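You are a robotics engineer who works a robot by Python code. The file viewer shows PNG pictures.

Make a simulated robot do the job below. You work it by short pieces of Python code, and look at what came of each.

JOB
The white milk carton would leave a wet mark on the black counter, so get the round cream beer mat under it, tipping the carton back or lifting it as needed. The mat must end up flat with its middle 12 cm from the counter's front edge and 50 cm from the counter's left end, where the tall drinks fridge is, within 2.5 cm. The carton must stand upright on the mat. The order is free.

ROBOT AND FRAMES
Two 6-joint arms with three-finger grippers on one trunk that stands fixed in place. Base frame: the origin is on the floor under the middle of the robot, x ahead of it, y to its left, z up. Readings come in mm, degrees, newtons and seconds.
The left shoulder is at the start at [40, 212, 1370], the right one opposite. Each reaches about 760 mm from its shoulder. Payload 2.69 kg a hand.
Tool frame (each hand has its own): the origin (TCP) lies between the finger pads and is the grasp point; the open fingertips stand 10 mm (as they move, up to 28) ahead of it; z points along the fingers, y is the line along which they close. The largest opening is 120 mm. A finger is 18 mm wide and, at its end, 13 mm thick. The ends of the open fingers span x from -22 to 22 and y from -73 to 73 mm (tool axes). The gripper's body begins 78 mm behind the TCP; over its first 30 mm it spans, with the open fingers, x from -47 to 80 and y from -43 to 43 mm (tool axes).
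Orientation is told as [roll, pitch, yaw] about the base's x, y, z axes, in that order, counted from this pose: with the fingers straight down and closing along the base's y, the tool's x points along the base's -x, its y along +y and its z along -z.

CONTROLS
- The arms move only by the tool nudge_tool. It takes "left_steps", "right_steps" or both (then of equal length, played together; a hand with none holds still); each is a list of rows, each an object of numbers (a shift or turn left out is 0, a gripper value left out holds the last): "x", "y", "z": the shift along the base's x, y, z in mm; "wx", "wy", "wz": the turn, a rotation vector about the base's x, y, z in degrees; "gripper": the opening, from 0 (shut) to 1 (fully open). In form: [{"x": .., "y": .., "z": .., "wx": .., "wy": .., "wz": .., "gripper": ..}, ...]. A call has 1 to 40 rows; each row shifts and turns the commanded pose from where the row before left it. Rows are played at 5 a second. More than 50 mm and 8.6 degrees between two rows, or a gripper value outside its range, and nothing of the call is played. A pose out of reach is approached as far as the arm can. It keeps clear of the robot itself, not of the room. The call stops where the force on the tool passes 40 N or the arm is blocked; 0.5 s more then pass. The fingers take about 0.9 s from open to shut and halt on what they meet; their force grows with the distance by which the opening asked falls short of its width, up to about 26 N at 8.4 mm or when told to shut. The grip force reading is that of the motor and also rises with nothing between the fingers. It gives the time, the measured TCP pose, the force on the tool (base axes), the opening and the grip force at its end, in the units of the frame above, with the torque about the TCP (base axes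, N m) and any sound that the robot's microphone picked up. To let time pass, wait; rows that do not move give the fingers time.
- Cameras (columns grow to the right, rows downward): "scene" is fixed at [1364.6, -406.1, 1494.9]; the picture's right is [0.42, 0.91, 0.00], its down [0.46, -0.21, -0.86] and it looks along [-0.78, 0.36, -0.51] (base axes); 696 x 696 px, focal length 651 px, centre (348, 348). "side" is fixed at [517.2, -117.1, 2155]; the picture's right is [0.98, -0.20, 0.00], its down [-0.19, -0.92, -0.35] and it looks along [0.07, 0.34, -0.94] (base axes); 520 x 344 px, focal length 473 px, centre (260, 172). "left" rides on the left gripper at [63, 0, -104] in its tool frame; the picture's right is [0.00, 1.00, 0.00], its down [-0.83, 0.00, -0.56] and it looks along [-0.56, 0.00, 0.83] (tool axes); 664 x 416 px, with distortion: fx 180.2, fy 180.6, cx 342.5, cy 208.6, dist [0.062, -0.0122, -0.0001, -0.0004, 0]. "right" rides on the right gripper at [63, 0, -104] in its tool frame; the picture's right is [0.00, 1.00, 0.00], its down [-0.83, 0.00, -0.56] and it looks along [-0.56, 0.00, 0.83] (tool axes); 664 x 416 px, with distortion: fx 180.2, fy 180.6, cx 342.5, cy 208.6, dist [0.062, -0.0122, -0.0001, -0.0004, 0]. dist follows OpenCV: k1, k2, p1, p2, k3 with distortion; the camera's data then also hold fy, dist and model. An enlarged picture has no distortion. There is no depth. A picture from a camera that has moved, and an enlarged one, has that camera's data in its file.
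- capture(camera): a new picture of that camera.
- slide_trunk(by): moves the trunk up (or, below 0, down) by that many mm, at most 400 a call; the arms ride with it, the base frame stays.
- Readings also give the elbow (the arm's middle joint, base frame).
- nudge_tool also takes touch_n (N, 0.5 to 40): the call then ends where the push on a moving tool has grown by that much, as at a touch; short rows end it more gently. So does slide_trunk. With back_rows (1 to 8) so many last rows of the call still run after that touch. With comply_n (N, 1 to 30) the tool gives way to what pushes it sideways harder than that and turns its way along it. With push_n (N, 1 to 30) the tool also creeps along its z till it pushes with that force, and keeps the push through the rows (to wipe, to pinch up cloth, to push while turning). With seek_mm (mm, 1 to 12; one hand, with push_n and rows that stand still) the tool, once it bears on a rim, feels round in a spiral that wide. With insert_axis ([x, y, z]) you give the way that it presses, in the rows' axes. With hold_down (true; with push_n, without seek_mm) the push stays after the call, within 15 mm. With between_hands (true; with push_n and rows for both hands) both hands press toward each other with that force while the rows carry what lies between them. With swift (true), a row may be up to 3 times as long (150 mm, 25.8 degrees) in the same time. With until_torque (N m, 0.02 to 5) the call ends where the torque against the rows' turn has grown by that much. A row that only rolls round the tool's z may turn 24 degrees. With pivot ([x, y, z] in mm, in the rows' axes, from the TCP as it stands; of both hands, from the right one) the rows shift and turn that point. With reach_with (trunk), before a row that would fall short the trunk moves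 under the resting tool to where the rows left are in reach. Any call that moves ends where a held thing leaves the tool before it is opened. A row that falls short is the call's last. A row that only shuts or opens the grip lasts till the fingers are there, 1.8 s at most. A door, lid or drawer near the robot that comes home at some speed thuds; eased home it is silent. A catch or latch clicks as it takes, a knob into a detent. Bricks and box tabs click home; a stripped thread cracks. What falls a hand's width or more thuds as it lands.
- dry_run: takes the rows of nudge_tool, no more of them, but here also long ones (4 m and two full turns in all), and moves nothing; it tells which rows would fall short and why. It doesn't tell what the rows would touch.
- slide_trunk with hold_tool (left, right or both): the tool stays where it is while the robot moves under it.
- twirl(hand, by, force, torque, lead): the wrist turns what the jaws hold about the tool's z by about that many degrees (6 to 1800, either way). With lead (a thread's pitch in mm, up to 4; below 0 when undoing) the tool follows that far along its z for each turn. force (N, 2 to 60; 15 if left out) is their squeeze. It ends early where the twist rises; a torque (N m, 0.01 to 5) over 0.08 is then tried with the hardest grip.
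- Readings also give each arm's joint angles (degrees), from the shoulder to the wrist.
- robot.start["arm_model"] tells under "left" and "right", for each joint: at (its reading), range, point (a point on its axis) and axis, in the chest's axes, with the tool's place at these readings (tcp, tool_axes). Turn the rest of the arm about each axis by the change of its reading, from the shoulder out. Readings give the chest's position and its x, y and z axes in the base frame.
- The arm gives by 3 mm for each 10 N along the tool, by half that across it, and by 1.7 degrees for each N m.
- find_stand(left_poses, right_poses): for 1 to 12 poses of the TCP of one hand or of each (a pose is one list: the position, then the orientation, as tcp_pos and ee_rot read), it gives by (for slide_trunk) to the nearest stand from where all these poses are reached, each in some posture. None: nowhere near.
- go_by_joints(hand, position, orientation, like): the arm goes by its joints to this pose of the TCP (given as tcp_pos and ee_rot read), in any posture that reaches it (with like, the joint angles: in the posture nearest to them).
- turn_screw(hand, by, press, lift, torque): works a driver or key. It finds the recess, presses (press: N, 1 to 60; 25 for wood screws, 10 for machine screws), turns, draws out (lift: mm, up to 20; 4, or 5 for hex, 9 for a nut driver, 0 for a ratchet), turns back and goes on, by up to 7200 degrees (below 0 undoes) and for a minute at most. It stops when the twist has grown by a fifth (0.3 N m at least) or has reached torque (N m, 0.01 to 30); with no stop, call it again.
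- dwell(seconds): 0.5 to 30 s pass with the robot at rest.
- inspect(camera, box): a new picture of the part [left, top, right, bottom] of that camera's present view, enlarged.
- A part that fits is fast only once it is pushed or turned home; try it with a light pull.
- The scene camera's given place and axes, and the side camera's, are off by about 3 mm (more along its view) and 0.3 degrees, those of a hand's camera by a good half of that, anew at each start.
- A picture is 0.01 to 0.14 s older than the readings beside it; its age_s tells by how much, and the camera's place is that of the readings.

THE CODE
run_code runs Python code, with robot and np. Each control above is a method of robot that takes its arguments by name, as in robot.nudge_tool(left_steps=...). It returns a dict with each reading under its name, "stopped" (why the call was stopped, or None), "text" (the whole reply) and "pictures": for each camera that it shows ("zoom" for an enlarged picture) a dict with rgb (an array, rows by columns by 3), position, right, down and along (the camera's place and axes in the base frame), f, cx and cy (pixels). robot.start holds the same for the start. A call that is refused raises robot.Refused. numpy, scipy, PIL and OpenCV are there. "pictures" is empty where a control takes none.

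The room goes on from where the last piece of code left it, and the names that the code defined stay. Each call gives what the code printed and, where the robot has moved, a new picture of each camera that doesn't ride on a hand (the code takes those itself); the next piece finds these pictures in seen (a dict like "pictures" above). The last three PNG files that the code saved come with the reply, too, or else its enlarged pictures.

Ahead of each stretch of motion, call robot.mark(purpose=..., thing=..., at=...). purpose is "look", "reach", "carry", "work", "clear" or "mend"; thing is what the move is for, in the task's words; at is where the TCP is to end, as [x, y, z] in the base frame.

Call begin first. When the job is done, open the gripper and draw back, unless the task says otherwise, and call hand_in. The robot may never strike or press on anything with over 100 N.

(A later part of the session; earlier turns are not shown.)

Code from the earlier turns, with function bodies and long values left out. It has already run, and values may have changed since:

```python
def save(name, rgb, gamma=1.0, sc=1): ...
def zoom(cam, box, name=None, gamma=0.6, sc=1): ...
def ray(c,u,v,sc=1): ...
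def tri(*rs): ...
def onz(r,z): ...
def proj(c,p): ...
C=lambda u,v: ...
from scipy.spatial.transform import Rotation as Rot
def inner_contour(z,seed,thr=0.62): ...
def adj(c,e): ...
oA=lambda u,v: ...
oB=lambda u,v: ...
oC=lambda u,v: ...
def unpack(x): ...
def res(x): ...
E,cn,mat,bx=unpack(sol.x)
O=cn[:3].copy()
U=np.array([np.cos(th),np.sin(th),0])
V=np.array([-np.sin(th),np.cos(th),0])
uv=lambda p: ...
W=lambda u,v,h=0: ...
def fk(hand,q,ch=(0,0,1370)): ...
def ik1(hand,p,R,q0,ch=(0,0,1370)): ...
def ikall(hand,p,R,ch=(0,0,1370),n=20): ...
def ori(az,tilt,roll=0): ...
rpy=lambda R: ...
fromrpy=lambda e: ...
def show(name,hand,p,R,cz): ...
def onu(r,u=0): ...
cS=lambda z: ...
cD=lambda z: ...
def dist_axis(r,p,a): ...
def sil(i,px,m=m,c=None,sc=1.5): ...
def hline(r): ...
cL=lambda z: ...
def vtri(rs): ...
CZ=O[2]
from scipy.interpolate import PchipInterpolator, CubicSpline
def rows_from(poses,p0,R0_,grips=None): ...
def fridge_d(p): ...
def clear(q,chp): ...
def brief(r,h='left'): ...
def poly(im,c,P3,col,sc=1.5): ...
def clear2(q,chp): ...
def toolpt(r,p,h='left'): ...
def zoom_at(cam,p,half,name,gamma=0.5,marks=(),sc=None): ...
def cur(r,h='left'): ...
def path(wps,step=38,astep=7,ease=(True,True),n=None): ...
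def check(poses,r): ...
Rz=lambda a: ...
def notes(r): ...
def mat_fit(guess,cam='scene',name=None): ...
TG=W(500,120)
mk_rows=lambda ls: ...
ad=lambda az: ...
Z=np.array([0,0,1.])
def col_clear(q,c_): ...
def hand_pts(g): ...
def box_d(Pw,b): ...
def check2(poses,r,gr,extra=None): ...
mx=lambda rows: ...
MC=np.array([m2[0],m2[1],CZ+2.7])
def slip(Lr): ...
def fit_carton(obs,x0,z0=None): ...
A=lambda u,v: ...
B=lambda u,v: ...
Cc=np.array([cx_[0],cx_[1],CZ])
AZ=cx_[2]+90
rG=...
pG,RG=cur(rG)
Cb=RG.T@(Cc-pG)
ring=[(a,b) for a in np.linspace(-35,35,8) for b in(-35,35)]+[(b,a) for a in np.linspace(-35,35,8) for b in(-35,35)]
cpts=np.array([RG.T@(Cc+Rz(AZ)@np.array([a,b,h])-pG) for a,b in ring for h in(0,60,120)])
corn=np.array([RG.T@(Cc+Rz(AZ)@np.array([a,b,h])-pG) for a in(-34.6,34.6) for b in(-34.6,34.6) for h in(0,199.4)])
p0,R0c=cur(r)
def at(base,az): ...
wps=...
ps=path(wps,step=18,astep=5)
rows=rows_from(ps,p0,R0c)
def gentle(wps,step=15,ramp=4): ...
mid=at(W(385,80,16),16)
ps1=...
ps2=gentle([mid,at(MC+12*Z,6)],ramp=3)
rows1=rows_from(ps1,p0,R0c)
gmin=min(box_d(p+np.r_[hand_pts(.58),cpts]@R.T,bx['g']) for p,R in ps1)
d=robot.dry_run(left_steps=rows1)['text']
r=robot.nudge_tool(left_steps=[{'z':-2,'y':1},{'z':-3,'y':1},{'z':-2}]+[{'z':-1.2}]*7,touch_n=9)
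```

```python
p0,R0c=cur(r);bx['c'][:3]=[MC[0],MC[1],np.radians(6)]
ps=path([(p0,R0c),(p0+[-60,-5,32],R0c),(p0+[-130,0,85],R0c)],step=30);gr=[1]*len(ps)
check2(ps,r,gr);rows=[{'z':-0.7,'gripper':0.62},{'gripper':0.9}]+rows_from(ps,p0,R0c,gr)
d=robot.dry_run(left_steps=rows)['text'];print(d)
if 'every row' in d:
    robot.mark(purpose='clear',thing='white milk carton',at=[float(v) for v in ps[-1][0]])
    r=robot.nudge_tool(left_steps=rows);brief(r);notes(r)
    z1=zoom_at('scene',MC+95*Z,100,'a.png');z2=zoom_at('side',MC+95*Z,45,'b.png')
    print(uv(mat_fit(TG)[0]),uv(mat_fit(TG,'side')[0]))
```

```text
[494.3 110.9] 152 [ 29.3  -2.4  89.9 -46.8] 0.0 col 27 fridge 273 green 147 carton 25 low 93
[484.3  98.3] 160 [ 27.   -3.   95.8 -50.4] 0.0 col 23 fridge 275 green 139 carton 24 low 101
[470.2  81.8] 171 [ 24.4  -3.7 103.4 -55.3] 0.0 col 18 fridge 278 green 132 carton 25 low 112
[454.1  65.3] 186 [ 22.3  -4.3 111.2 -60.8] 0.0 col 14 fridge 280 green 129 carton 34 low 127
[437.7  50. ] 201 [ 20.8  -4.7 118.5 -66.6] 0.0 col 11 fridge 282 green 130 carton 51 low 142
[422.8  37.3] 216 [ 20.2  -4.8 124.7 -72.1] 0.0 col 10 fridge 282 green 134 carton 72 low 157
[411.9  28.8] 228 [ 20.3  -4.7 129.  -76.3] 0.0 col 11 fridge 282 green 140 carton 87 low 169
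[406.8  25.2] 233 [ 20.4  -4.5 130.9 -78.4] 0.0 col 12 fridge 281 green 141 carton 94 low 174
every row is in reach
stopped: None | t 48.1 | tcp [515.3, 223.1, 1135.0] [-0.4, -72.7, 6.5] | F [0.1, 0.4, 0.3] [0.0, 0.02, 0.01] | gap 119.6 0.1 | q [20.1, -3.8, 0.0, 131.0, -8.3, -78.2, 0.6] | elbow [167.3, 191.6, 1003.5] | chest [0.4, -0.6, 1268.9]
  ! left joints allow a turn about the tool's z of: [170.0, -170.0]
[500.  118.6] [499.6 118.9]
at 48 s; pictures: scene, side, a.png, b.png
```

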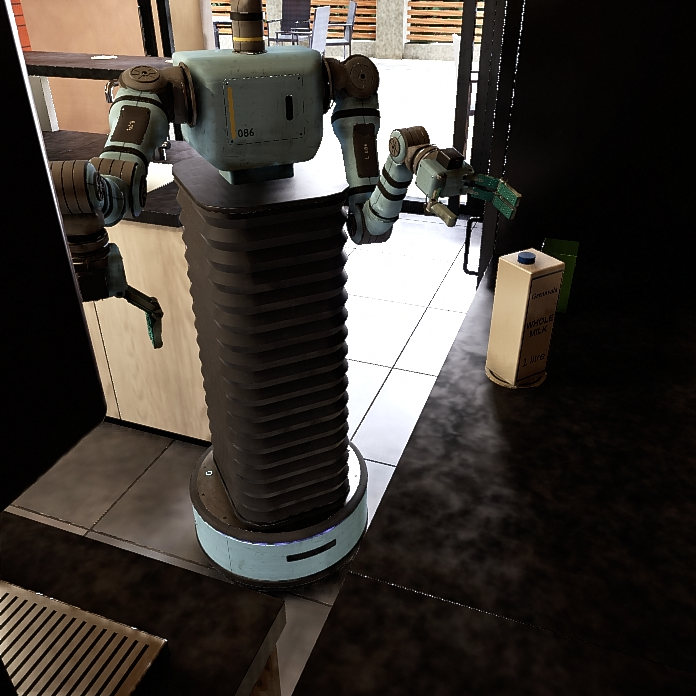

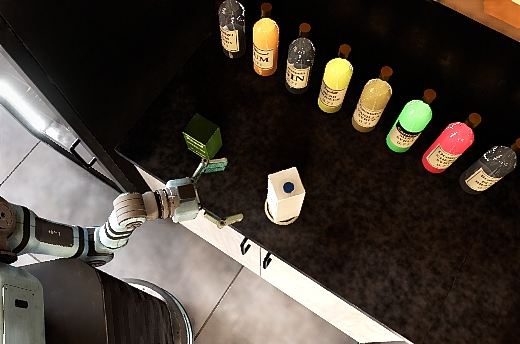

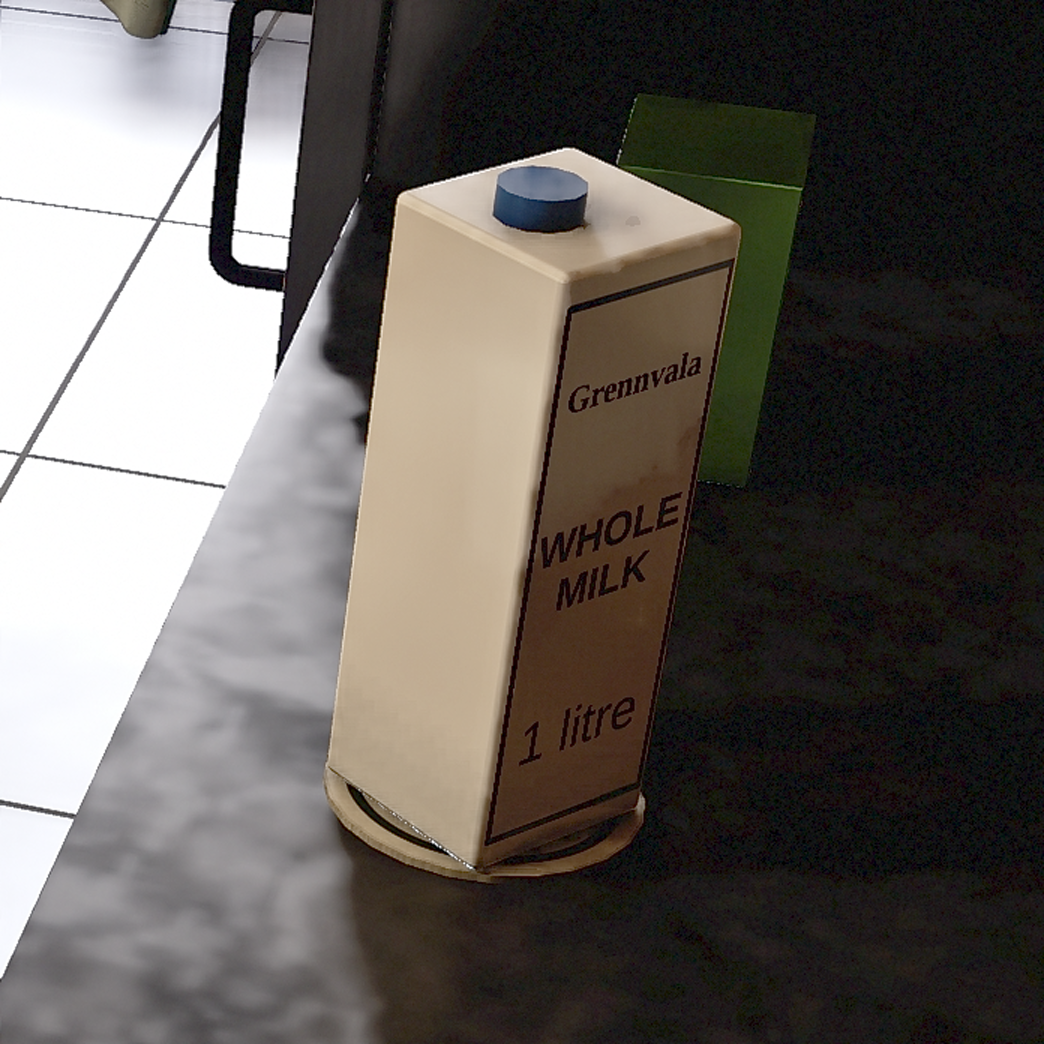

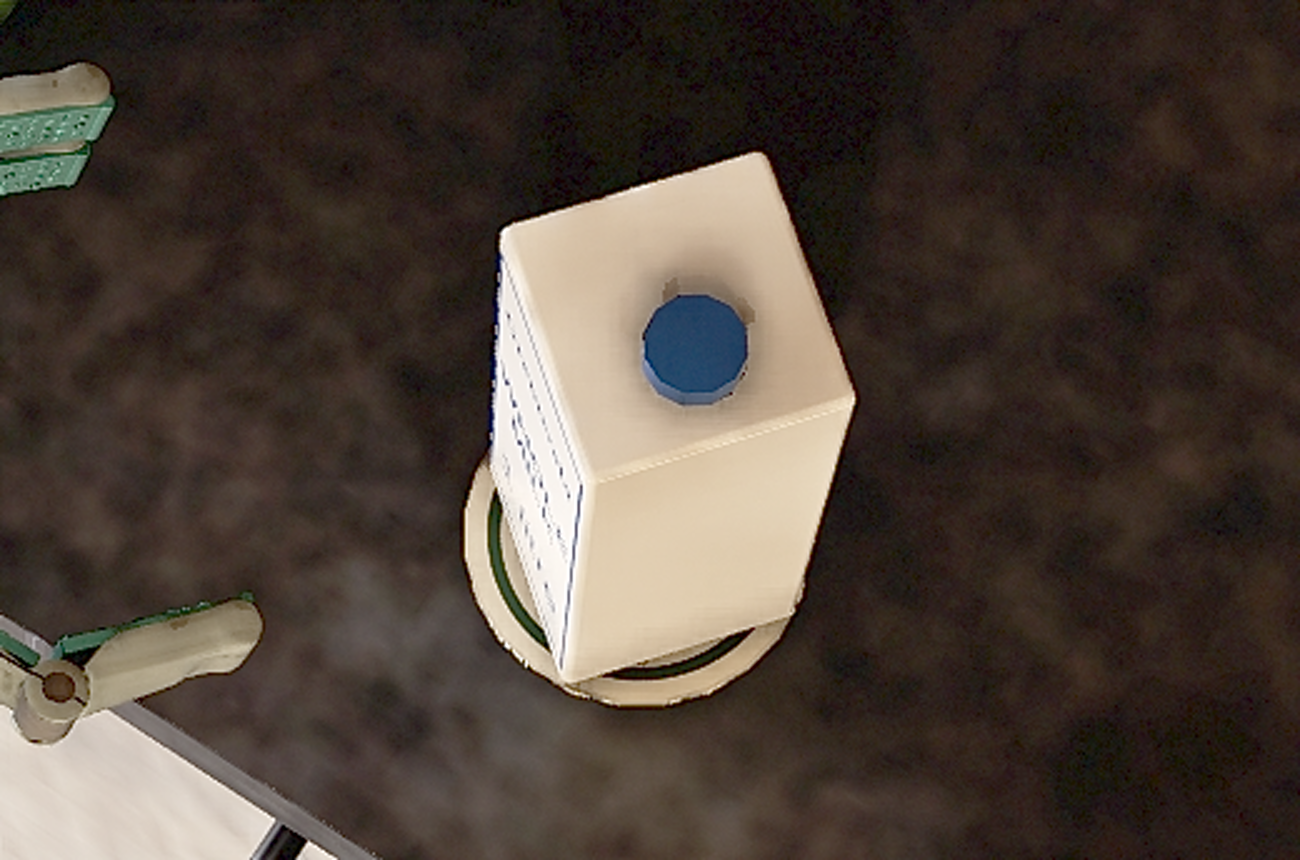

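Request:
hand_in()

```text
Handed in.
```

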